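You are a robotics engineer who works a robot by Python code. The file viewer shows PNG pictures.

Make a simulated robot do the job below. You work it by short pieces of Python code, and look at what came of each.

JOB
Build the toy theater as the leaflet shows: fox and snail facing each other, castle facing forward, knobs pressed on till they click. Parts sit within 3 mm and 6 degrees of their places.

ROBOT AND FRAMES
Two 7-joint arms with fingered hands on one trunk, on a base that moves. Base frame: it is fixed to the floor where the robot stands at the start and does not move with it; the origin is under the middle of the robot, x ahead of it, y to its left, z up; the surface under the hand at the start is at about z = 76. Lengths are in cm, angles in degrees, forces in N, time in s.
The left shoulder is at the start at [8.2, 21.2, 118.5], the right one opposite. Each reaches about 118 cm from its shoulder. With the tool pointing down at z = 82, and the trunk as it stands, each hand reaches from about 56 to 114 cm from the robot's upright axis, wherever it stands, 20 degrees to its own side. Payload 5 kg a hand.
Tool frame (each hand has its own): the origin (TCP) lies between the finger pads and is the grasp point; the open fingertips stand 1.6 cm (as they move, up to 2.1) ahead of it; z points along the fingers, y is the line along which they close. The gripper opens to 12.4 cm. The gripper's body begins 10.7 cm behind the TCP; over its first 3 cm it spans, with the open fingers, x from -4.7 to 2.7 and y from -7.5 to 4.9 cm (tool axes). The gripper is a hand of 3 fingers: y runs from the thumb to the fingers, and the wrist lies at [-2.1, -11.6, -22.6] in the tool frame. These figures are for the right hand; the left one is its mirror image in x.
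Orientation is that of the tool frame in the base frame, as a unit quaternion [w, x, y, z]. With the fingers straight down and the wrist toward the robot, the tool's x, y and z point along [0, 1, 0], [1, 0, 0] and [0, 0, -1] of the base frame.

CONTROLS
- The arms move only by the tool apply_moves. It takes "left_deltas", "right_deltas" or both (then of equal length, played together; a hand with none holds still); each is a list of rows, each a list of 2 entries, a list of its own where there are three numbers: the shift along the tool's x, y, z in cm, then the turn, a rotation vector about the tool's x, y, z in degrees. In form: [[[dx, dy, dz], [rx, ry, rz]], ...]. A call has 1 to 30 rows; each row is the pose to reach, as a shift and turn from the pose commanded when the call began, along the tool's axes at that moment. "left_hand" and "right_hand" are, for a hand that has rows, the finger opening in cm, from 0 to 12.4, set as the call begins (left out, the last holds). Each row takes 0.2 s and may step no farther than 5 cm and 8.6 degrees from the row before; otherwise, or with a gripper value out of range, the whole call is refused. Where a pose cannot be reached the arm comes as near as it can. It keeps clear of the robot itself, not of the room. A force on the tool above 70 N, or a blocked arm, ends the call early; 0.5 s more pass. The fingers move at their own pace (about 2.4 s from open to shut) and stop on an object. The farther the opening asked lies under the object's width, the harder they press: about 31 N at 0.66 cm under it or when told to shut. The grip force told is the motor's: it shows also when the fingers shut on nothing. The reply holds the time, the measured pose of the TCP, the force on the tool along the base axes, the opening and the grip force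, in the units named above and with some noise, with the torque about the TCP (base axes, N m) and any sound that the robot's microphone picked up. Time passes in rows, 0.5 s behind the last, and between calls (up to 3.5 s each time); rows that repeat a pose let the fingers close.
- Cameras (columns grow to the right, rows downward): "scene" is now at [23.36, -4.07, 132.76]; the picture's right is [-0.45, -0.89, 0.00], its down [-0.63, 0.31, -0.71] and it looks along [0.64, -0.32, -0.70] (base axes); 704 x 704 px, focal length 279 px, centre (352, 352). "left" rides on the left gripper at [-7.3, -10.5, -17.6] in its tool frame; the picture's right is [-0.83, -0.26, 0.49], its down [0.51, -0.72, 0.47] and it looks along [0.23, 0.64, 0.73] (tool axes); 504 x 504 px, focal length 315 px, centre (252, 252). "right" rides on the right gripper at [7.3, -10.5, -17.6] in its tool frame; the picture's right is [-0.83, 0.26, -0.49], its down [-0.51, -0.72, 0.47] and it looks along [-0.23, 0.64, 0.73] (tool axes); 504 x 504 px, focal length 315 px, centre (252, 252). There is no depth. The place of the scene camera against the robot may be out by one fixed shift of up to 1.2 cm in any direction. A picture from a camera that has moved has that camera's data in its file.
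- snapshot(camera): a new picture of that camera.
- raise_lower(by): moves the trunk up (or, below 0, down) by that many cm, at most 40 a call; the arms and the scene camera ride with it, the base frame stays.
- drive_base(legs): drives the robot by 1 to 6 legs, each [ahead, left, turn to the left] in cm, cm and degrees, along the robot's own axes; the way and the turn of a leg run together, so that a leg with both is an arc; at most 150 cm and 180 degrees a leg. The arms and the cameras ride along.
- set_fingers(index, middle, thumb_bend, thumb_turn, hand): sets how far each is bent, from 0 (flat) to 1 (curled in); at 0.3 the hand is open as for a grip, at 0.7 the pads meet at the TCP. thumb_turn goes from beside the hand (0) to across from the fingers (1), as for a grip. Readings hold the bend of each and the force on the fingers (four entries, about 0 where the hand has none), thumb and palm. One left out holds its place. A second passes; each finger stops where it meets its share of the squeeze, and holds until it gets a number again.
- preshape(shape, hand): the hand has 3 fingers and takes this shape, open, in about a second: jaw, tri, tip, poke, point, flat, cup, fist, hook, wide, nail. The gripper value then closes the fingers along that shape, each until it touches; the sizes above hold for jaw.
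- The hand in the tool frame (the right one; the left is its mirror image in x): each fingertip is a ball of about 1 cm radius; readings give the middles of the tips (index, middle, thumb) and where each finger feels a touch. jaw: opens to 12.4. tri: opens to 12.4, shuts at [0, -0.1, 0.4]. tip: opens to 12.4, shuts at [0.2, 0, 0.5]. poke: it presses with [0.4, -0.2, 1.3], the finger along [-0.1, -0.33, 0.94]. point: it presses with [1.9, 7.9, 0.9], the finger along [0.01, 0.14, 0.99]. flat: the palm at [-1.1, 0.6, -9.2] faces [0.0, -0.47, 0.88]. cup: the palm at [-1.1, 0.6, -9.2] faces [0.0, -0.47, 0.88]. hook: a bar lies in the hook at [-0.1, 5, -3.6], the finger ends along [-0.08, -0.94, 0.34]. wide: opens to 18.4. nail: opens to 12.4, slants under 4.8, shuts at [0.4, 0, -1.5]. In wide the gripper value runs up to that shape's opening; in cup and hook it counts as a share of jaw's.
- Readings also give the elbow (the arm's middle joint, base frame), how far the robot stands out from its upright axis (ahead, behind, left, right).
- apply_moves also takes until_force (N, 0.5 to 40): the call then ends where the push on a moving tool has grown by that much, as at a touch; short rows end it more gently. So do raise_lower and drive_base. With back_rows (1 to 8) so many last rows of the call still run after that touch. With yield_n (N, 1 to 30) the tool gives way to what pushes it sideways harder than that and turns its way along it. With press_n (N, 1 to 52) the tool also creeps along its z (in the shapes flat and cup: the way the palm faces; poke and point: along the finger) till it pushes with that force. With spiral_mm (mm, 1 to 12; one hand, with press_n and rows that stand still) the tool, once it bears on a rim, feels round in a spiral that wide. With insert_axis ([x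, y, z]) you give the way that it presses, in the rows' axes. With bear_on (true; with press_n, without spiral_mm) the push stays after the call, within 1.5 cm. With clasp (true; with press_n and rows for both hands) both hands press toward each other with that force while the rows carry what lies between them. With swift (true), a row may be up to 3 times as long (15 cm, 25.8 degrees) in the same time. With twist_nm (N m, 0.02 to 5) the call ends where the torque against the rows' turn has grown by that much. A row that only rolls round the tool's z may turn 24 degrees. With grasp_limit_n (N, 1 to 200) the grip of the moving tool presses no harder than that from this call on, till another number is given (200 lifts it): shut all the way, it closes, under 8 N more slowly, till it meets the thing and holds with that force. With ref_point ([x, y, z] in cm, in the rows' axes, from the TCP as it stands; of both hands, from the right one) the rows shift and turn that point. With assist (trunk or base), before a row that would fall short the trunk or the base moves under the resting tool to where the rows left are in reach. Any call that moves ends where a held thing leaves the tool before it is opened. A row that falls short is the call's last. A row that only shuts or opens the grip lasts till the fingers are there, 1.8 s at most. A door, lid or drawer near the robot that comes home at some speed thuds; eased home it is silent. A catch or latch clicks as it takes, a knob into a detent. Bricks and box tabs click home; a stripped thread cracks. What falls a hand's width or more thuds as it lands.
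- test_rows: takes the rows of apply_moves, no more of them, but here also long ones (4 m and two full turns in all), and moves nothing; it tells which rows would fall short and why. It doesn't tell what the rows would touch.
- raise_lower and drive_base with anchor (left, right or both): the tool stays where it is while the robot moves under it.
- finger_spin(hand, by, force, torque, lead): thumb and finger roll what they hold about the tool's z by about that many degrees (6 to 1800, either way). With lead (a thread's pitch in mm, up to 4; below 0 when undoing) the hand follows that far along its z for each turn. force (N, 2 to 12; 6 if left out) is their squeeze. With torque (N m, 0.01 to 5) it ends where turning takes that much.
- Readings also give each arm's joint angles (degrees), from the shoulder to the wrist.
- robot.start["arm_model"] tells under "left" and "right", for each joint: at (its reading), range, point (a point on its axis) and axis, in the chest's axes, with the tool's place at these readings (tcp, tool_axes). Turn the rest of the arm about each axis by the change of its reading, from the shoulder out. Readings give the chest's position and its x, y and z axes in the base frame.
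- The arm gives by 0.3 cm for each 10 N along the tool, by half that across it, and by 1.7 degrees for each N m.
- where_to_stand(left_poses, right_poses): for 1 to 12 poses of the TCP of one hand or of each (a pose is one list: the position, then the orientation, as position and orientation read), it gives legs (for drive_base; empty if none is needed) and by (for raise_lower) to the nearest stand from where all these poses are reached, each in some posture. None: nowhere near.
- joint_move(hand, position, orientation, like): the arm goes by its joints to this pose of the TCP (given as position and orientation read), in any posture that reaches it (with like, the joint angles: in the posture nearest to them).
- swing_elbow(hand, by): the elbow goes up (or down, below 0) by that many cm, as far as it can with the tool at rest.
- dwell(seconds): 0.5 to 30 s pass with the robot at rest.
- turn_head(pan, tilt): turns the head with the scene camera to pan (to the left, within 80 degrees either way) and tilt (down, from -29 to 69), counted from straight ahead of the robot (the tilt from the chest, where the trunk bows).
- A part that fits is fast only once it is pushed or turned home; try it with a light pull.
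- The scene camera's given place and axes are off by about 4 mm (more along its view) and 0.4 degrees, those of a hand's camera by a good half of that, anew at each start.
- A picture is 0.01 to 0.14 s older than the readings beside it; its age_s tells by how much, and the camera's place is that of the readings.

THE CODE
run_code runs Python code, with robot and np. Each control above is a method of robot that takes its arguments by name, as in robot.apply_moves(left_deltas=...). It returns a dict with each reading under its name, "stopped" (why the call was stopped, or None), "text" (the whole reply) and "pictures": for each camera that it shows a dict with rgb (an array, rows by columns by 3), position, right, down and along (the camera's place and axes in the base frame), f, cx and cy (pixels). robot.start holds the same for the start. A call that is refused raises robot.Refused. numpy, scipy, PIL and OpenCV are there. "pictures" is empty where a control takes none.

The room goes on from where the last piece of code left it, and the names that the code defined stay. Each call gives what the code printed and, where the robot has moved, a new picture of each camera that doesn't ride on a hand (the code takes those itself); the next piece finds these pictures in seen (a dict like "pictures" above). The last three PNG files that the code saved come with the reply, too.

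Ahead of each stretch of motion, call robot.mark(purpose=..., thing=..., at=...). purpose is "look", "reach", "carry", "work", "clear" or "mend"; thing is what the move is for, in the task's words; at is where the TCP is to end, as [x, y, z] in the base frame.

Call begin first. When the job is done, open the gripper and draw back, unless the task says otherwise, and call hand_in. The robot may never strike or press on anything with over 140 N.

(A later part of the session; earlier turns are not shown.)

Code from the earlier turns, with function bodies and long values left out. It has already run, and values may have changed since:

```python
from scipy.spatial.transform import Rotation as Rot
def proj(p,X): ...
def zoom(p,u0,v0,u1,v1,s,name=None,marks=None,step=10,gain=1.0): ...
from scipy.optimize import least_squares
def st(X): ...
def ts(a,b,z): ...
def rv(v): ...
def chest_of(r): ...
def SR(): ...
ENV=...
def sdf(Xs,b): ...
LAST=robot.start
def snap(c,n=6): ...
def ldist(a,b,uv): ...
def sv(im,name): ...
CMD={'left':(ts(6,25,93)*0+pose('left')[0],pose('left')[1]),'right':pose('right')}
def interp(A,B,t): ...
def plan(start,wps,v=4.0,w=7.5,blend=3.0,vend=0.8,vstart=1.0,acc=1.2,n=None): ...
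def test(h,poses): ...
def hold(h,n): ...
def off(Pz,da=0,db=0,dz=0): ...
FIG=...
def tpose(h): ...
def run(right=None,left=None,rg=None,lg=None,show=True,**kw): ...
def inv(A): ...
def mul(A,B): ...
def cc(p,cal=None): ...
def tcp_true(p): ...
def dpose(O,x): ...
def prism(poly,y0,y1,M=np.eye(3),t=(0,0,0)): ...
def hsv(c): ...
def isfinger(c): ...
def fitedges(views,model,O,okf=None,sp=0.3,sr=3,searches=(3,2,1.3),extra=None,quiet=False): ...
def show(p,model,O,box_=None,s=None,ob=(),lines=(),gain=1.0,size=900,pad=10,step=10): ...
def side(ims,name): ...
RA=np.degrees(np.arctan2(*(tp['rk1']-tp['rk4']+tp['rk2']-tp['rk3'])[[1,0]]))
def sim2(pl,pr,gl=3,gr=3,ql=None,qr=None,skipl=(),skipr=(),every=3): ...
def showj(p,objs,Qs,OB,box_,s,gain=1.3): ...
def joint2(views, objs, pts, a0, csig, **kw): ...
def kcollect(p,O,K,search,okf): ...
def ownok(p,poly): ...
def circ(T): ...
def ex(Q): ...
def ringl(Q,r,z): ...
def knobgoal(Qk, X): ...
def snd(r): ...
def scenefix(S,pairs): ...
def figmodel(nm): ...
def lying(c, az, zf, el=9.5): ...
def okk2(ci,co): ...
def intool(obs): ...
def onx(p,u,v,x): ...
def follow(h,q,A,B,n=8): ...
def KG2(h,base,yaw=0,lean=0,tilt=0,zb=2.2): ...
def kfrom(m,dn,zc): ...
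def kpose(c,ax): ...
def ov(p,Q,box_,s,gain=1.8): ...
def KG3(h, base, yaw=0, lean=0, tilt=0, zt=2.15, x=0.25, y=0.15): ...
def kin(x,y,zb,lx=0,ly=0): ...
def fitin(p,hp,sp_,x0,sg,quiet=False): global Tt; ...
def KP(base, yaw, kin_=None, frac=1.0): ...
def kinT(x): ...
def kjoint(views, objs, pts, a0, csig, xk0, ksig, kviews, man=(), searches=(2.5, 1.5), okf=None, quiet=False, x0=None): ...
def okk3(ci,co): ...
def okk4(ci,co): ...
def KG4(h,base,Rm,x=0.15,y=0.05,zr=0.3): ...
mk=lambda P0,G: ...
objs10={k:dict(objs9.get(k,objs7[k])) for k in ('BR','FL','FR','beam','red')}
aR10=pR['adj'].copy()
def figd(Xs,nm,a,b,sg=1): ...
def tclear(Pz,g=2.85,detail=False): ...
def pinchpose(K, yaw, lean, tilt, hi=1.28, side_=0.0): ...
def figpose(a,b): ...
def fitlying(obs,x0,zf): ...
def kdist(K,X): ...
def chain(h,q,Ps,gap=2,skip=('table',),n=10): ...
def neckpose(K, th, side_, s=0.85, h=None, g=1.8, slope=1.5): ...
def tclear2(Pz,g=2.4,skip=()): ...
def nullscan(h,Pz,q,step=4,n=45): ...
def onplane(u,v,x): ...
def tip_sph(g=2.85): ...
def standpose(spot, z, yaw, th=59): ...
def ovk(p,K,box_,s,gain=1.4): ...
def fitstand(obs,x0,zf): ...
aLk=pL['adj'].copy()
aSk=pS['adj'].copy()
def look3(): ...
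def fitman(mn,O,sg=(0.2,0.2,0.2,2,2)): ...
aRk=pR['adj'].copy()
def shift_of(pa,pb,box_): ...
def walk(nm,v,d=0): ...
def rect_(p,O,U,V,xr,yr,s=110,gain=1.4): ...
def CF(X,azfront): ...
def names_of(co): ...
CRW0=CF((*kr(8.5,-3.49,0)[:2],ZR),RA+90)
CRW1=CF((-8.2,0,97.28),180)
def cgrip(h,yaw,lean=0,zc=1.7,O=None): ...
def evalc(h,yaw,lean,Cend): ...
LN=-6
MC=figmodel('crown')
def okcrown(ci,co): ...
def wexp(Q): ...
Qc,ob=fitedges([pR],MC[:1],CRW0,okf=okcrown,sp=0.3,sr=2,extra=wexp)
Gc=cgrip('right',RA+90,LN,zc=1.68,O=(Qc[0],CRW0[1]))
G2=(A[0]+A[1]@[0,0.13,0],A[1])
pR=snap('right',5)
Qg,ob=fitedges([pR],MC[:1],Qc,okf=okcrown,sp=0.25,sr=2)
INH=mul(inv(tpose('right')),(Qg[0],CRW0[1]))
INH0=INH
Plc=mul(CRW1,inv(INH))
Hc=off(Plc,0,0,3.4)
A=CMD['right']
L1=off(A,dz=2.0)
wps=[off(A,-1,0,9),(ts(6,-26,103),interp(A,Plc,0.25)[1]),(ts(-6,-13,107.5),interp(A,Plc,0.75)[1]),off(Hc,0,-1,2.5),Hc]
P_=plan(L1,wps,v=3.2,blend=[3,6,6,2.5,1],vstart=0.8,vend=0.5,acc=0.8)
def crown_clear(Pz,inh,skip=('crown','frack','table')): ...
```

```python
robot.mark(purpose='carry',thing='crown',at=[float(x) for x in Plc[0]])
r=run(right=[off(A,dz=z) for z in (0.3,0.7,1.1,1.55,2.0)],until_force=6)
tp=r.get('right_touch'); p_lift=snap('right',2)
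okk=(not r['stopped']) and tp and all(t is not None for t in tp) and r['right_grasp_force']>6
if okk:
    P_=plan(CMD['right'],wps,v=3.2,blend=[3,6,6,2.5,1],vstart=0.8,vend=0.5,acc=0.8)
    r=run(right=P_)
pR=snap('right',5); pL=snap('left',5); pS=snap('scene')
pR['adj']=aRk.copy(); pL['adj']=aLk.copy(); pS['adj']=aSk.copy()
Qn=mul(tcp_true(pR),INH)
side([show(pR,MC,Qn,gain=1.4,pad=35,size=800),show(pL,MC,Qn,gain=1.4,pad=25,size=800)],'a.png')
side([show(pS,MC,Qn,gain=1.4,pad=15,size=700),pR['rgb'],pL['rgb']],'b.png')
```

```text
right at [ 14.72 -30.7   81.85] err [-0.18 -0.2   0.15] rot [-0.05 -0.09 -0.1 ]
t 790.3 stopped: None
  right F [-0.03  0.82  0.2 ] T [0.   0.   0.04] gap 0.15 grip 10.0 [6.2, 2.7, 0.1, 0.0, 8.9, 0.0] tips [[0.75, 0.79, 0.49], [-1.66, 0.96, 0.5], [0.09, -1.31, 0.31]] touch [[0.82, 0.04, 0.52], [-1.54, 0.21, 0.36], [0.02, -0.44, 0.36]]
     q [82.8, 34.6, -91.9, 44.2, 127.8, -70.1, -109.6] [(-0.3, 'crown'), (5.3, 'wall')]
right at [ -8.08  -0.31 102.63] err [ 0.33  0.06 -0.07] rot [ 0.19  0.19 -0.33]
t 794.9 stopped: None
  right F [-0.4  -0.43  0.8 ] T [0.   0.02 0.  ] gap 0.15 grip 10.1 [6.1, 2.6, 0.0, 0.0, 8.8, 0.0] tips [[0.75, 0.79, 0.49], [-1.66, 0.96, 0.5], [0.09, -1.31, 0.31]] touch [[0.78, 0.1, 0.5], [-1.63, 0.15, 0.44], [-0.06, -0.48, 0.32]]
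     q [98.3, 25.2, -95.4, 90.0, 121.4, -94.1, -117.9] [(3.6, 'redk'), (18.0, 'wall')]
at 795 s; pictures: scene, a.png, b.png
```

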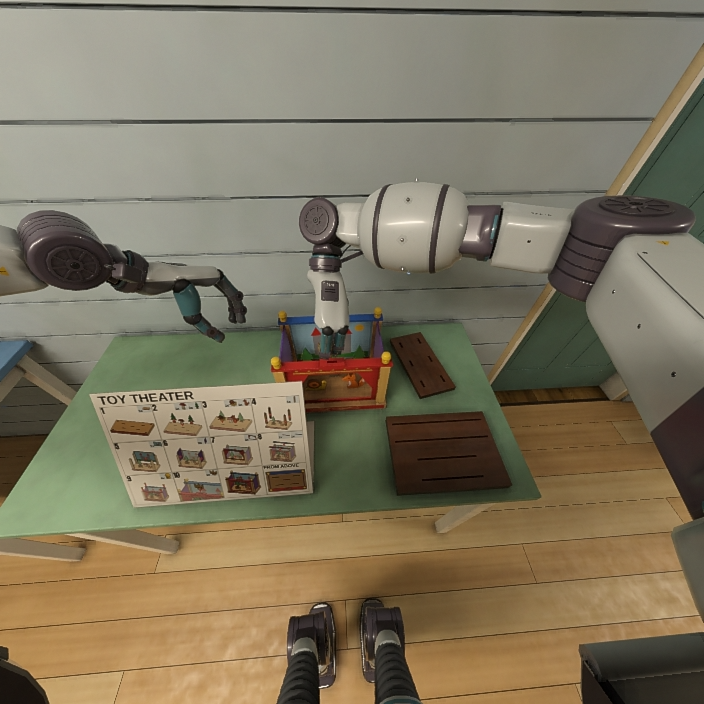

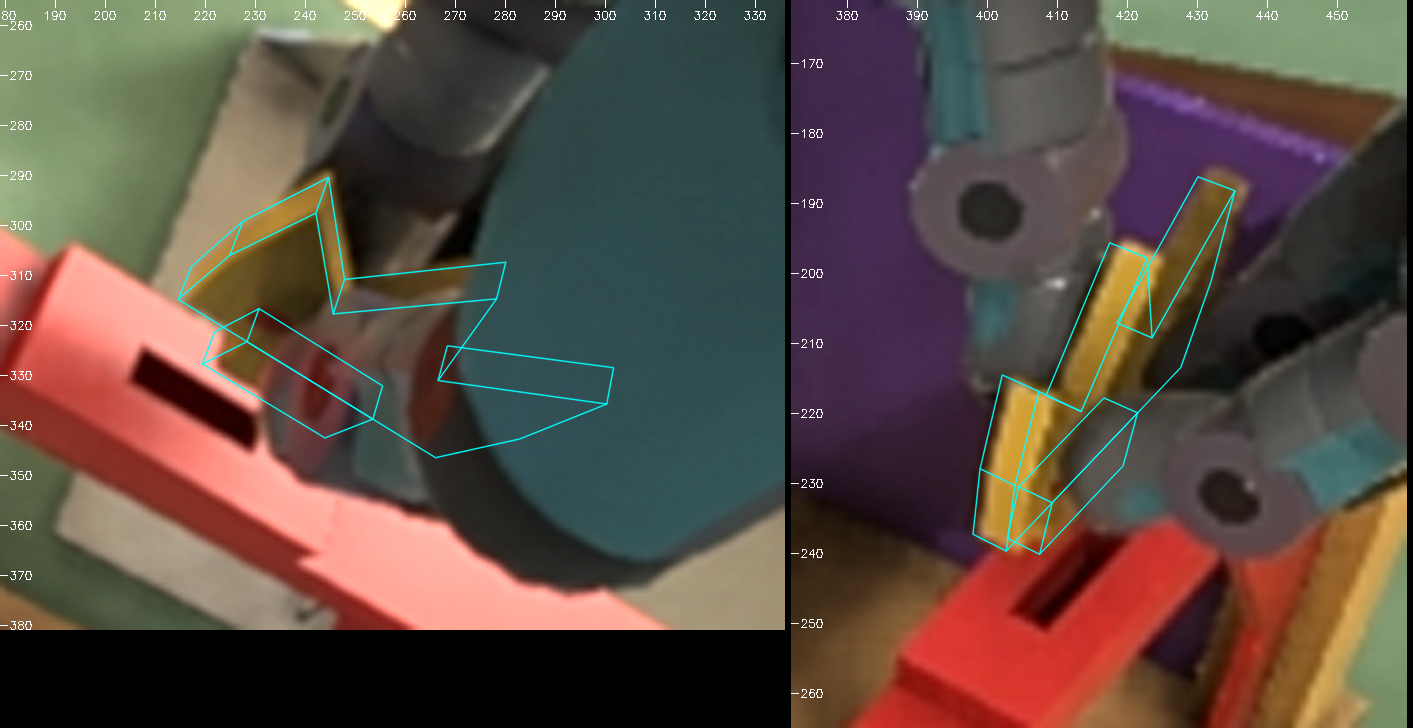

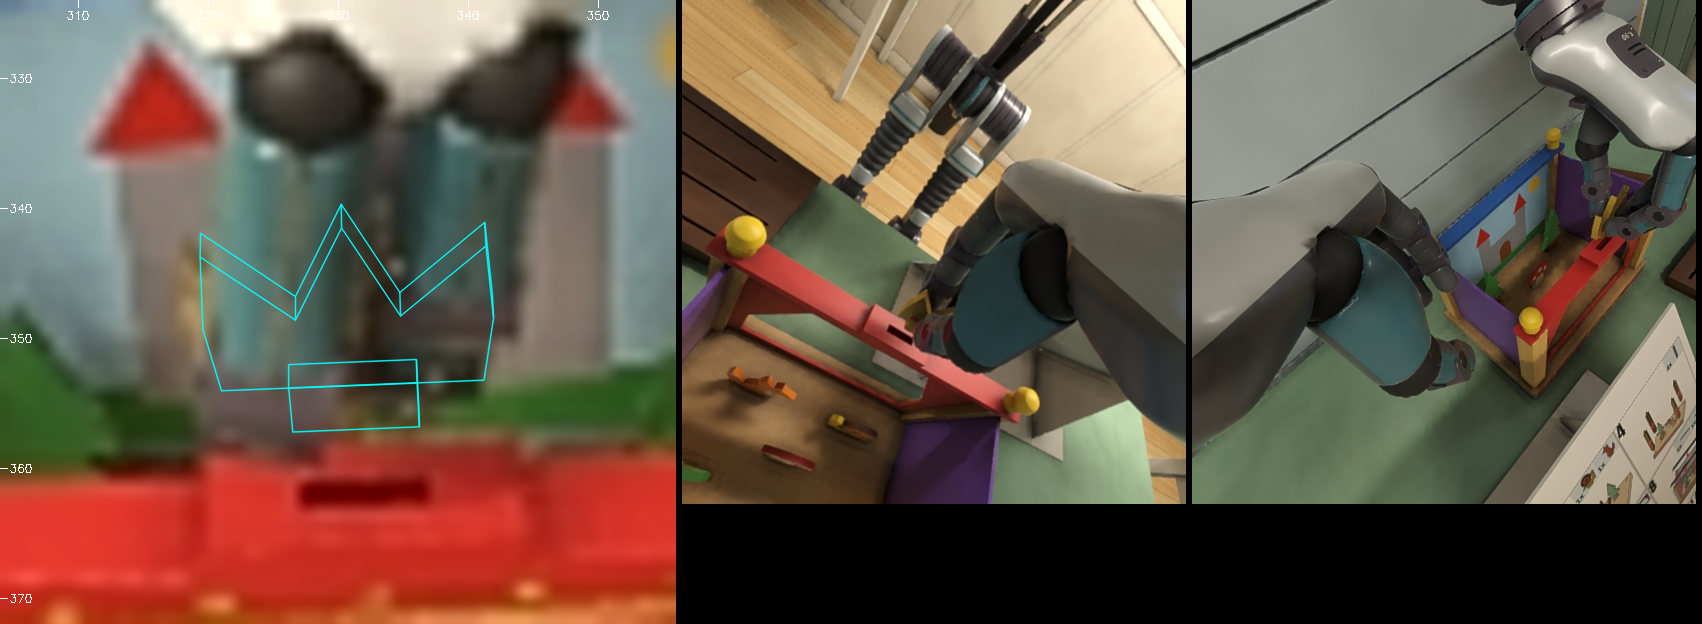

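```python
sv(zoom(pR,195,283,280,355,14,gain=1.15,step=5),'a.png')
sv(zoom(pL,385,178,445,262,13,gain=1.3,step=5),'b.png')
print(objs10['red']['O'][1].T@SR(), [ (pr['V0'].round(2).tolist(),pr['V1'][0].round(2).tolist()) for pr in objs10['red']['m']])
```

```text
[[ 0.  1.  0.]
 [-1.  0.  0.]
 [ 0.  0.  1.]] [([[-14.78, -1.19, 0.0], [14.78, -1.19, 0.0], [14.78, -1.19, 0.8], [-14.78, -1.19, 0.8]], [-14.78, 1.19, 0.0]), ([[-3.0, -1.19, 0.0], [3.0, -1.19, 0.0], [3.0, -1.19, 1.6], [-3.0, -1.19, 1.6]], [-3.0, 1.19, 0.0])]
at 795 s; pictures: a.png, b.png
```

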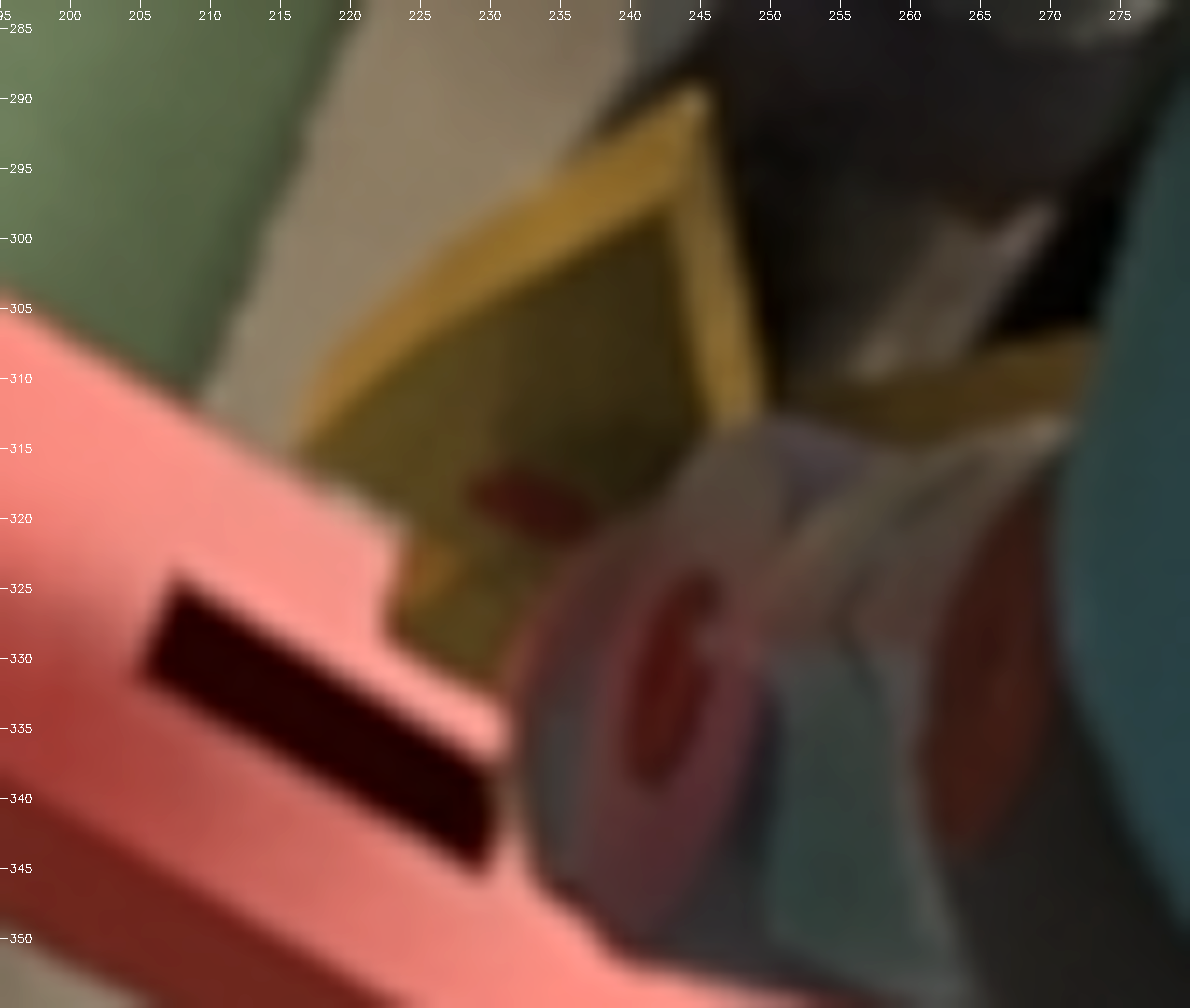

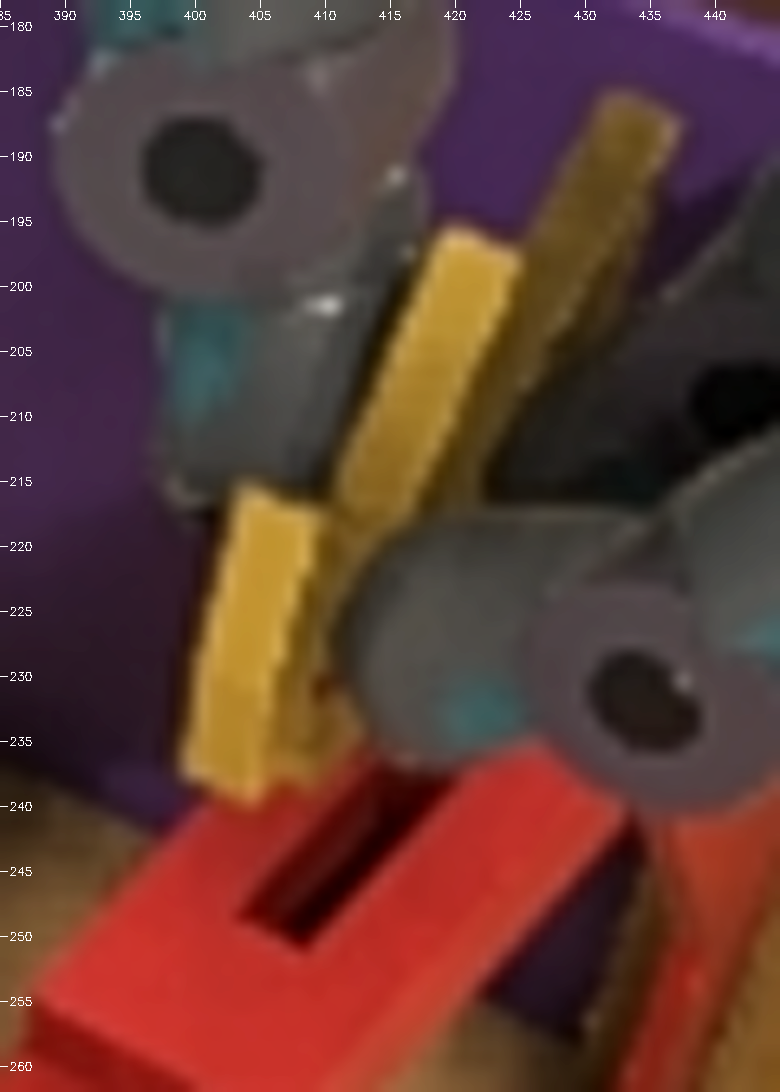

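```python
obR={k:dict(objs10[k]) for k in ('FL','FR','red')}
def okred4(ci,co):
    h,s,v=hsv(ci); ho,so_,vo=hsv(co); return (h<14 or h>350) and s>0.3 and v>0.25 and not ((ho<16 or ho>335) and so_>0.25) and not isfinger(co) and vo>0.12
obR['red']['ok']=okred4; obR['red']['sig']=np.array([0.1,0.1,0.01,0.3,0.02,0.3])
# red frame: x=+b, y=-a
SL,SW=1.25,0.31
def slotpts(pR,pL,R_,L_):
    c={'fr':(-SL,SW),'br':(-SL,-SW),'bl':(SL,-SW),'fl':(SL,SW)}
    return [(p,'red',[*c[k],1.6],np.array(uv,float),0.35) for p,D in ((pR,R_),(pL,L_)) for k,uv in D.items()]
pts=slotpts(pR,pL,{'fr':(207.5,323.6),'br':(204.3,331.7),'bl':(229.3,346.2)},{'bl':(403,248.4),'fl':(408.5,251.2)})
Qs,OB=joint2([pR,pL],obR,pts,[aR10,aLk],(0.15,0.25))
SLOT=mul(Qs['red'],(np.array([0,0,1.6]),rv([0,0,180]))); print('slot',st(SLOT[0]),np.degrees(Rot.from_matrix(SLOT[1]@CRW1[1].T).as_rotvec())@SR())
def fitcrown(PT,LN_,O,tab=(1.15,1.25),tsig=(0.1,0.15),sp=0.3,sr=3):
    pcs={}
    def pc_(p): 
        if id(p) not in pcs: pcs[id(p)]=cc(p)
        return pcs[id(p)]
    def X_(X,x): return np.array([ (np.sign(X[0])*(tab[0]+x[6]) if abs(X[0])==99 else X[0]), X[1], (-(tab[1]+x[7]) if X[2]==-99 else X[2])],float)
    def res(x):
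        Q=dpose(O,x[:6]); f=lambda p,X: proj(pc_(p),Q[0]+Q[1]@X_(X,x))
        r=[(f(p,X)-uv)/0.5 for p,X,uv in PT]
        for p,A_,B_,U in LN_:
            U=np.array(U,float); r.append(ldist(np.tile(f(p,A_),(len(U),1)),np.tile(f(p,B_),(len(U),1)),U)/0.5)
        return np.concatenate(r+[x/np.r_[[sp]*3,[sr]*3,tsig]])
    so=least_squares(res,np.zeros(8)); Q=dpose(O,so.x[:6]); print('res',np.round(so.fun[:-8]*0.5,1),'\ntab',np.array(tab)+so.x[6:],'sd',np.sqrt(np.diag(np.linalg.inv(so.jac.T@so.jac))))
    return Q,np.array(tab)+so.x[6:]
T_=0.275
PTr=[((2.45,-T_,3.6),(245.3,288.7)),((2.45,T_,3.6),(243,296.8)),((2.35,T_,0),(215.8,315.8)),((99,T_,-99),(222,328.8)),((1.4,T_,0.85),(232.8,319))]
LNr=[((99,T_,-99),(-99,T_,-99),[(226,331),(230,333)]),((2.35,T_,0),(-2.35,T_,0),[(219,318),(223,320.3)]),((0.92,-T_,1.85),(0,-T_,4.2),[(257,310.2),(265,308.2),(272,306.8)])]
PTl=[((-2.45,T_,3.6),(403.7,215)),((-2.45,-T_,3.6),(409.7,217.3)),((0,T_,4.2),(419.5,195.2)),((0,-T_,4.2),(425.3,197.5)),((2.45,T_,3.6),(432,184.3)),((2.45,-T_,3.6),(437.7,187)),((-2.35,T_,0),(398.8,237.7)),((-2.35,-T_,0),(404.3,240.2)),((-99,-T_,-99),(408.3,239))]
Qn,TAB=fitcrown([(pR,)+x for x in PTr]+[(pL,)+x for x in PTl],[(pR,)+x for x in LNr],mul(tcp_true(pR),INH))
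def rel(Qn):
    D=mul(inv(SLOT),Qn); print('crown in slot frame (x=-b,y=+a): base',D[0],'tab tip',D[0]+D[1]@[0,0,-TAB[1]],'rot',np.degrees(Rot.from_matrix(D[1]).as_rotvec()).round(2)); return D
D=rel(Qn); INH=mul(inv(tcp_true(pR)),Qn); print(INH,INH0)
MC=[prism(FIG['crown'][0],-T_,T_),prism([(-TAB[0],0),(-TAB[0],-TAB[1]),(TAB[0],-TAB[1]),(TAB[0],0)],-T_,T_)]
def slotlines(S): 
    c=[S[0]+S[1]@[x,y,0] for x,y in ((SL,SW),(SL,-SW),(-SL,-SW),(-SL,SW))]; return [[c[i],c[(i+1)%4]] for i in range(4)]
side([show(pR,MC,Qn,box_=(195,283,280,355),s=10,lines=slotlines(SLOT),gain=1.2),show(pL,MC,Qn,box_=(385,178,445,262),s=10,lines=slotlines(SLOT),gain=1.3)],'a.png')
side([showj(pR,obR,Qs,OB,(10,200,380,440),2),showj(pL,obR,Qs,OB,(300,160,500,400),3)],'b.png')
```

```text
edges [('r', 'FR', 1), ('r', 'red', 59), ('l', 'FL', 14), ('l', 'FR', 11), ('l', 'red', 76)]
pts [[-0.2, 0.5], [0.2, -0.7], [0.5, -0.3], [0.1, 0.2], [-0.3, -0.1]]
right adj [-0.02  0.06  0.11] [ 0.09 -0.04 -0.11]
left adj [-0.01 -0.02 -0.13] [0.14 0.03 0.09]
slot [-8.17 -0.05 97.28] [ 0.    0.19 -0.06]
res [ 0.3  1.2  0.4  0.1 -0.3 -0.1 -0.3 -0.2  0.2 -0.4  0.8 -0.6  0.1 -0.4  0.3  0.1 -0.1  0.1 -0.1  1.4 -0.5  0.8  0.3 -0.7 -0.4 -0.8  0.3 -0.3 -0.1 -0.3  0.2
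  0.1  0.8 -0.1 -0.4] 
tab [1.11 1.11] sd [0.02 0.02 0.02 0.33 0.34 0.36 0.04 0.05]
crown in slot frame (x=-b,y=+a): base [-0.22  0.17  3.27] tab tip [-0.23  0.21  2.16] rot [2.04 0.62 0.55]
(array([-0.26, -0.14,  2.16]), array([[ 1.  , -0.01, -0.1 ],
       [-0.01, -1.  ,  0.03],
       [-0.1 , -0.03, -0.99]])) (array([-0.15, -0.21,  2.05]), array([[ 0.99,  0.01, -0.1 ],
       [ 0.01, -1.  , -0.  ],
       [-0.1 ,  0.  , -0.99]]))
at 795 s; pictures: a.png, b.png
```

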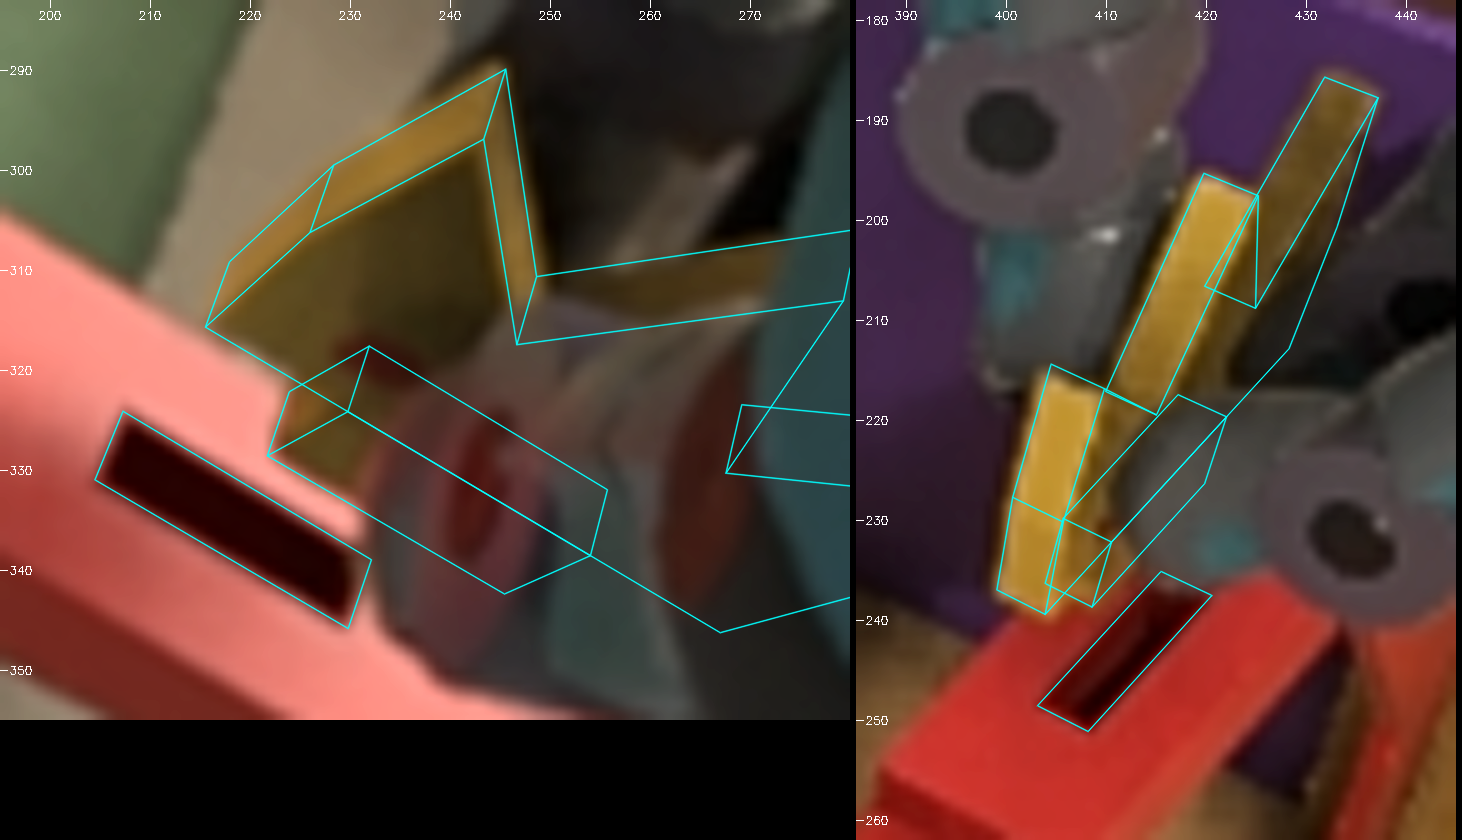

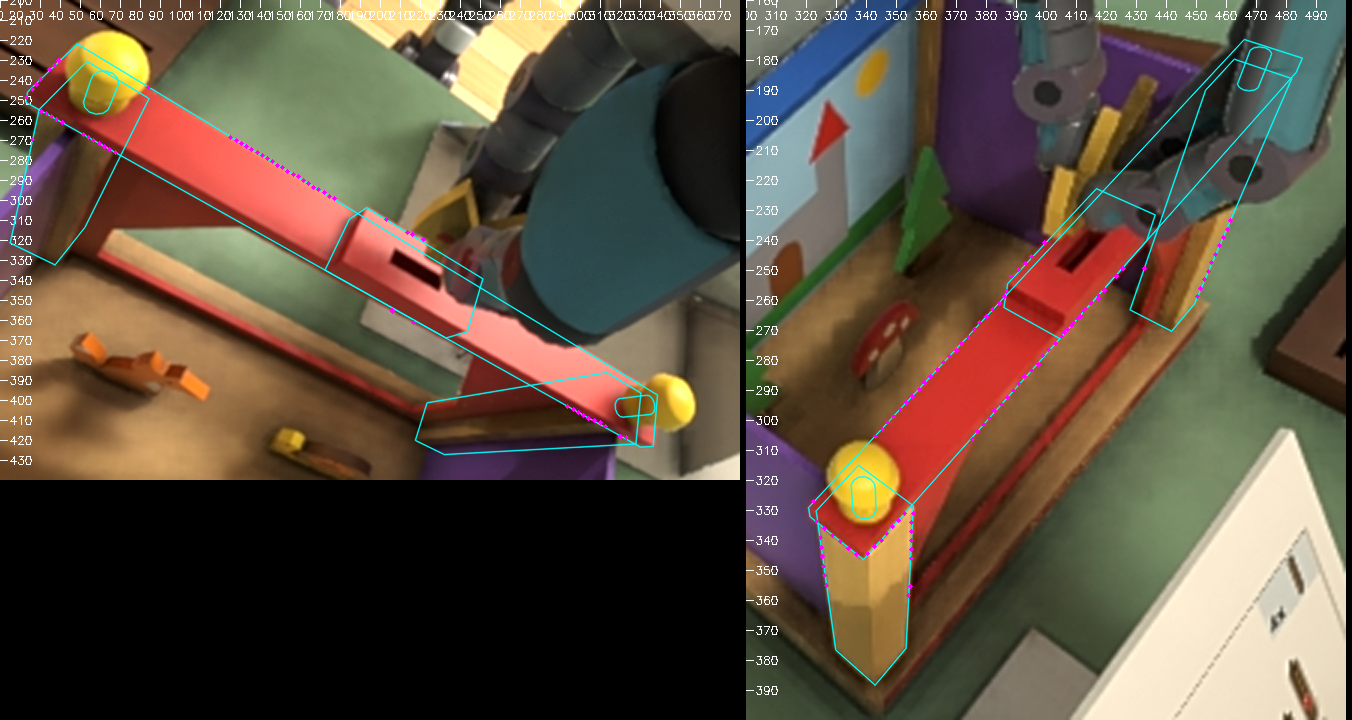

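```python
aRc=pR['adj'].copy(); aLc=pL['adj'].copy(); SLOT0=SLOT
def goto_crown(Qn,Qt):
    # pose to command so that the crown goes from Qn to Qt
    M=mul(Qt,inv(Qn)); Tt=tcp_true(pR); Tn=mul(M,Tt); A=CMD['right']
    return (A[0]+Tn[0]-Tt[0], Tn[1]@Tt[1].T@A[1])
Qt=(SLOT[0]+[0,0,TAB[1]+0.45],CRW1[1]@rv([0,0,-0.06]))
Tg=goto_crown(Qn,Qt); A=CMD['right']
r=run(right=plan(A,[off(Tg,dz=0.5),Tg],v=0.6,w=1.5,vstart=0.4,vend=0.15,acc=0.2,blend=0.4))
def lookc():
    pR=snap('right',5); pL=snap('left',5); pR['adj']=aRc.copy(); pL['adj']=aLc.copy()
    Qn=mul(tcp_true(pR),INH); rel(Qn)
    side([zoom(pR,205,283,265,350,14,gain=1.15,step=5),show(pR,MC,Qn,box_=(205,283,265,350),s=14,lines=slotlines(SLOT),gain=1.15,step=5)],'a.png')
    side([zoom(pL,385,192,440,268,13,gain=1.3,step=5),show(pL,MC,Qn,box_=(385,192,440,268),s=13,lines=slotlines(SLOT),gain=1.3,step=5)],'b.png')
    return pR,pL,Qn
pR,pL,Qn=lookc()
```

```text
right at [ -8.36  -0.43 100.99] err [-0.16  0.07  0.06] rot [ 0.23 -0.29  0.04]
t 796.2 stopped: None
  right F [-0.37 -0.52 -0.2 ] T [ 0.05 -0.01 -0.05] gap 0.15 grip 10.0 [6.2, 2.8, 0.1, 0.0, 8.8, 0.0] tips [[0.75, 0.79, 0.49], [-1.66, 0.96, 0.5], [0.09, -1.31, 0.31]] touch [[0.75, 0.13, 0.54], [-1.56, 0.17, 0.4], [-0.05, -0.43, 0.35]]
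     q [97.5, 24.9, -96.4, 88.7, 122.1, -94.0, -118.5] [(2.1, 'redk'), (17.6, 'wall')]
crown in slot frame (x=-b,y=+a): base [-0.08 -0.16  1.62] tab tip [-0.08 -0.15  0.51] rot [0.47 0.23 0.04]
at 796 s; pictures: scene, a.png, b.png
```

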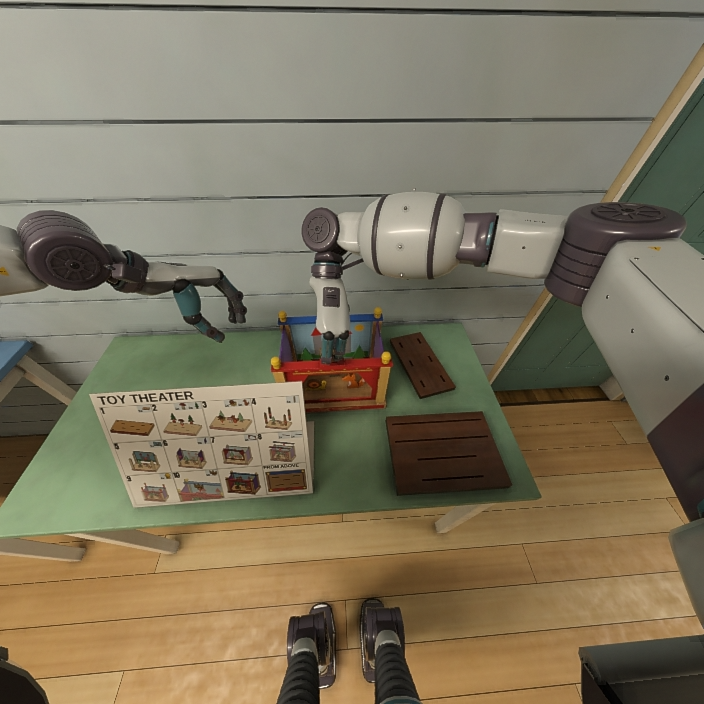

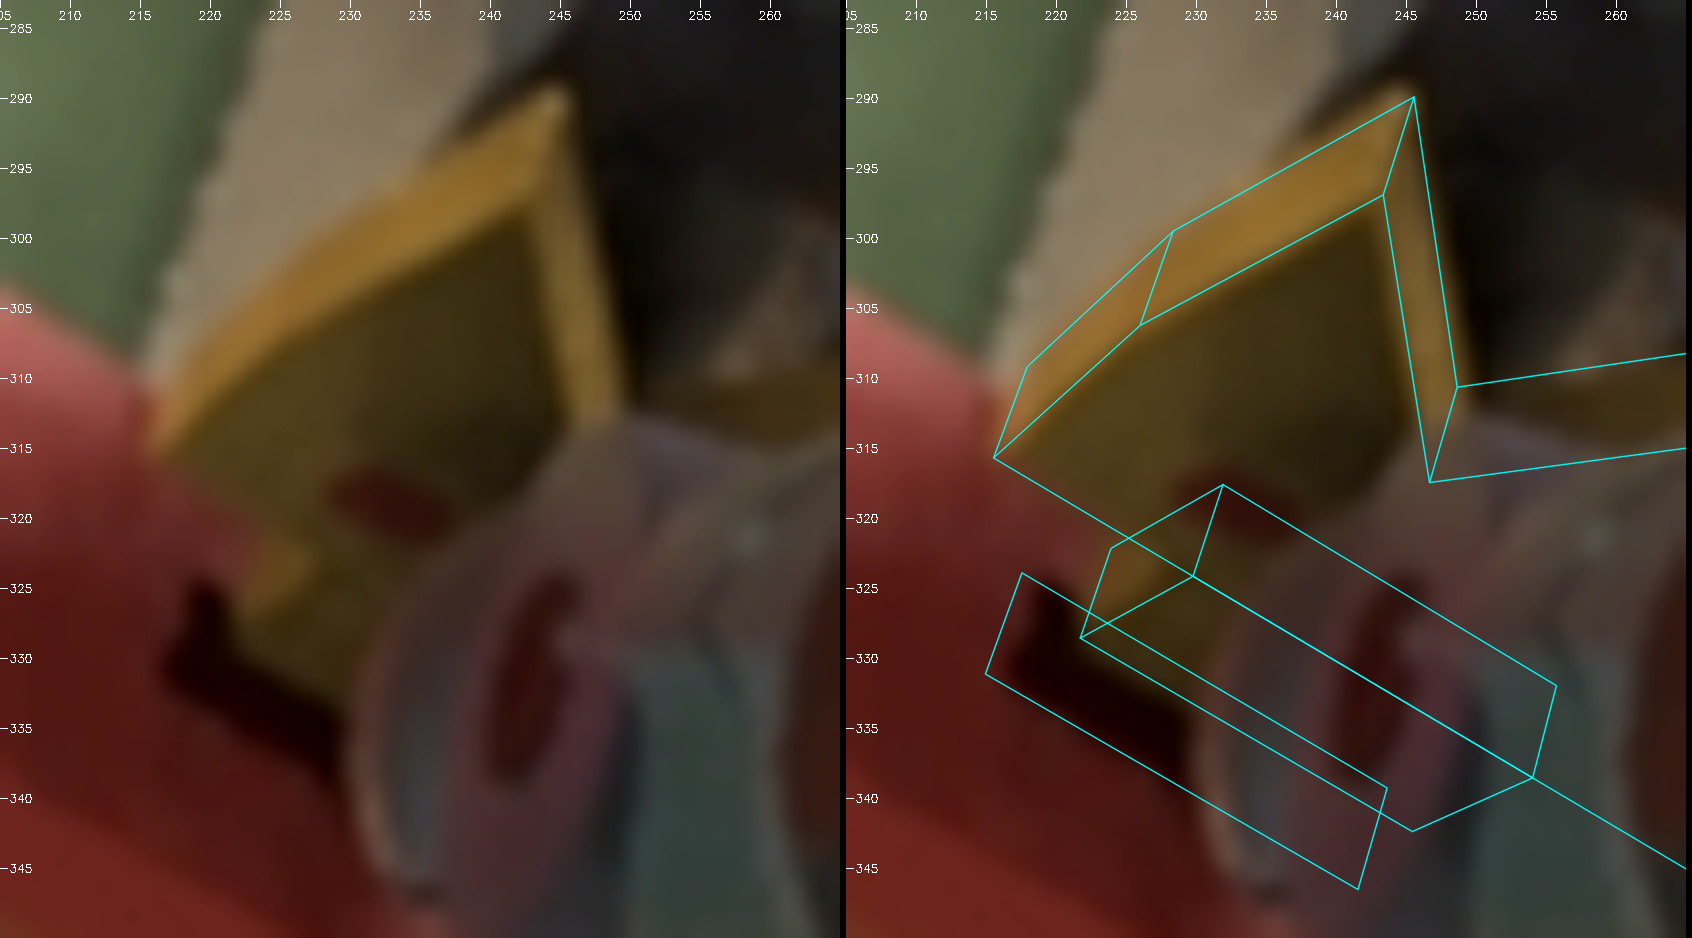

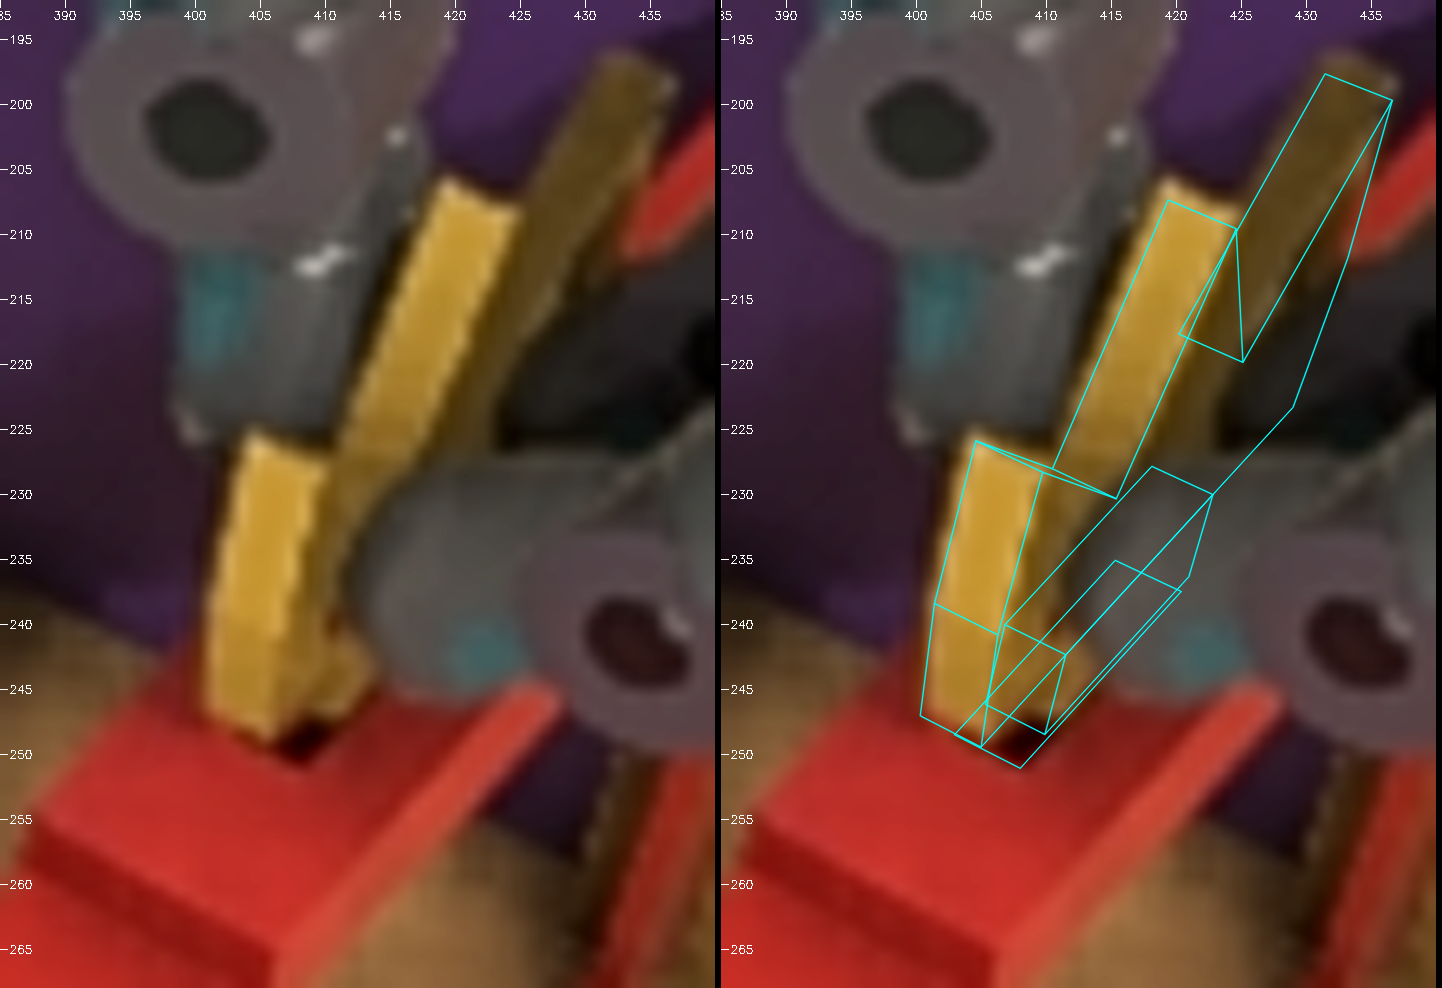

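```python
obR2={k:dict(o) for k,o in obR.items()}
for k in obR2: obR2[k]['O']=Qs[k]; obR2[k]['sig']=np.array(obR[k]['sig'])*0.2
pts=slotpts(pR,pL,{'fr':(218.7,324.3),'br':(216,331.5)},{'fl':(408.4,251.2)})
Qs2,OB=joint2([pR,pL],obR2,pts,[aRc,aLc],(0.08,0.12))
SLOT=mul(Qs2['red'],(np.array([0,0,1.6]),rv([0,0,180])))
PTl=[((-2.45,T_,3.6),(404.5,225)),((-2.45,-T_,3.6),(410.3,227.4)),((0,T_,4.2),(419.3,205.3)),((0,-T_,4.2),(425.3,208)),((2.45,T_,3.6),(431.7,195.5)),((2.45,-T_,3.6),(437,198)),((-2.35,T_,0),(400.5,246.5)),((-2.35,-T_,0),(405.8,249.3)),((-99,-T_,-99),(410.8,247.5))]
Qn,_=fitcrown([(pR,)+x for x in PTr]+[(pL,)+x for x in PTl],[(pR,)+x for x in LNr],mul(tcp_true(pR),INH),tab=TAB,tsig=(0.02,0.02),sp=0.15,sr=0.5)
D=rel(Qn); print(mul(inv(tcp_true(pR)),Qn)[0],INH[0])
side([show(pR,MC,Qn,box_=(205,283,265,350),s=13,lines=slotlines(SLOT),gain=1.3,step=5),show(pL,MC,Qn,box_=(385,192,440,268),s=12,lines=slotlines(SLOT),gain=1.3,step=5)],'a.png')
```

```text
edges [('r', 'FR', 2), ('r', 'red', 70), ('l', 'FL', 13), ('l', 'FR', 6), ('l', 'red', 78)]
pts [[0.1, 0.3], [0.2, 0.3], [-0.3, -0.1]]
right adj [ 0.02 -0.05  0.03] [-0.13 -0.    0.08]
left adj [ 0.01 -0.01 -0.  ] [0.   0.   0.01]
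res [ 0.2  1.3  0.3  0.2 -0.3 -0.  -0.1 -0.2  0.2 -0.4  0.7 -0.4  0.  -0.4  0.6  0.8 -0.2  0.2  0.2  0.9  0.1  0.4  0.4 -0.6 -0.2 -1.  -0.3 -0.2 -0.  -0.3  0.2
  0.1  0.7 -0.1 -0.5] 
tab [1.1  1.11] sd [0.02 0.01 0.02 0.26 0.28 0.3  0.02 0.02]
crown in slot frame (x=-b,y=+a): base [ 0.05 -0.12  1.68] tab tip [ 0.05 -0.11  0.57] rot [0.28 0.24 0.22]
[-0.25 -0.17  2.1 ] [-0.26 -0.14  2.16]
at 796 s; pictures: a.png
```

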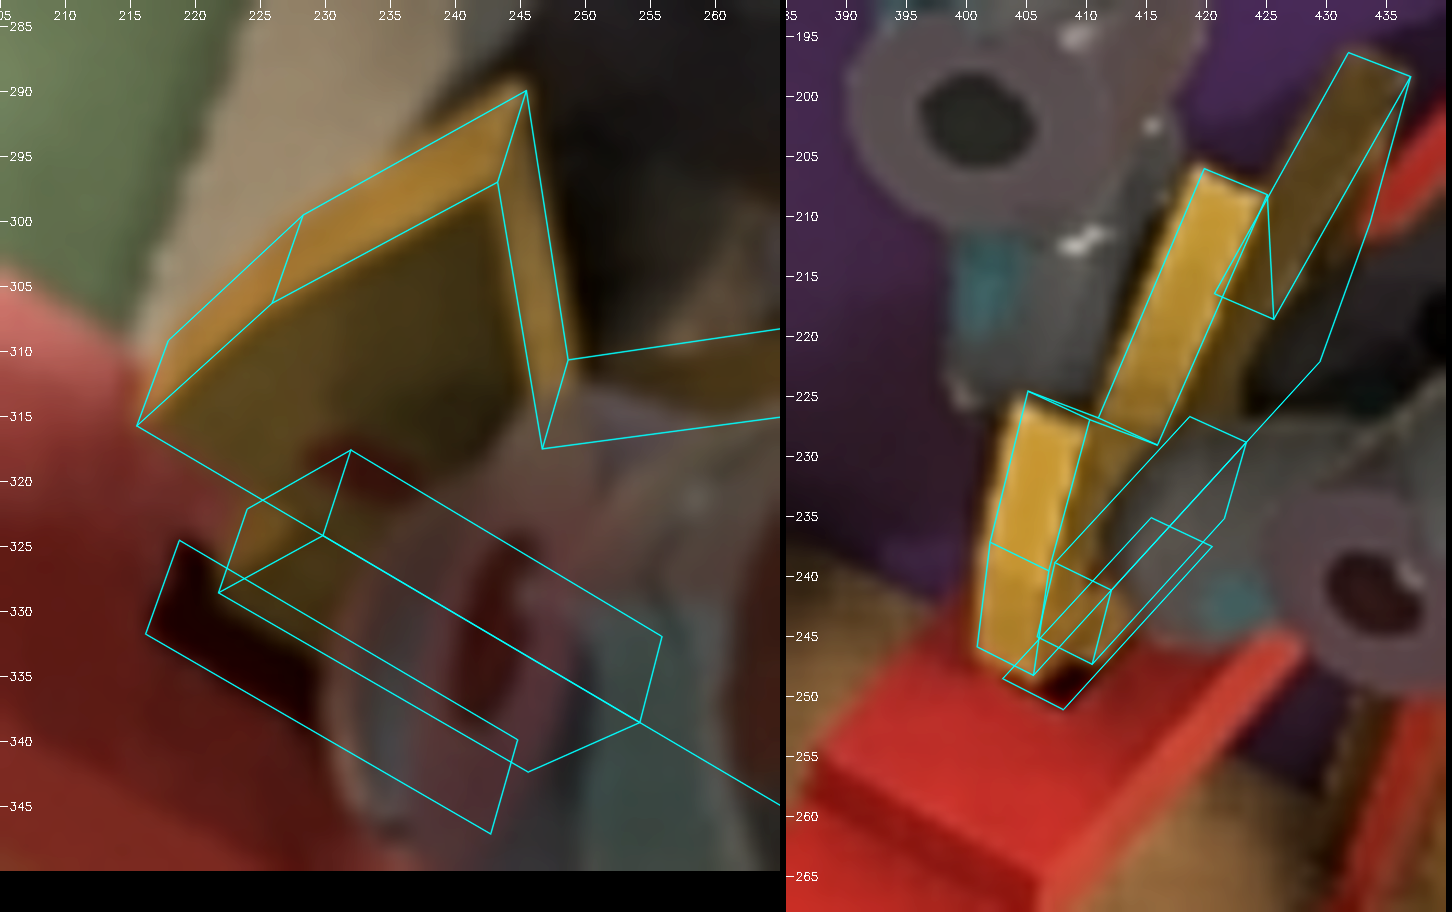

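```python
aRc=pR['adj'].copy(); aLc=pL['adj'].copy(); INH=mul(inv(tcp_true(pR)),Qn)
A=CMD['right']
P_=[off(A,0.06,0.02,-z) for z in (0.12,0.25,0.38,0.5,0.62,0.75,0.9,1.1,1.3,1.5,1.65,1.8,1.95)]
r=run(right=P_,until_force=2.5)
pR,pL,Qn=lookc()
```

```text
right at [ -8.53  -0.34 100.5 ] err [-0.23  0.08  1.46] rot [0.05 0.01 0.09]
t 798.0 stopped: stopped in row 7 (right hand): the force on the tool changed by as much as was asked; the commanded pose now lies on the row's line, as far along as the tool got
  * stopped in row 7 (right hand) the force on the tool changed by as much as was asked; the commanded pose now lies on the row's line, as far along as the tool got
  right F [0.36 0.21 1.  ] T [ 0.01  0.04 -0.02] gap 0.16 grip 9.8 [6.3, 2.8, 0.0, 0.0, 9.0, 0.0] tips [[0.75, 0.79, 0.49], [-1.66, 0.96, 0.5], [0.09, -1.31, 0.31]] touch [[0.75, 0.14, 0.42], [-1.62, 0.24, 0.37], [-0.03, -0.53, 0.38]]
     q [97.0, 24.9, -96.3, 88.6, 121.7, -93.9, -118.6] [(1.6, 'redk'), (17.6, 'wall')]
crown in slot frame (x=-b,y=+a): base [-0.05 -0.29  1.19] tab tip [-0.05 -0.29  0.08] rot [0.26 0.29 0.31]
at 798 s; pictures: scene, a.png, b.png
```

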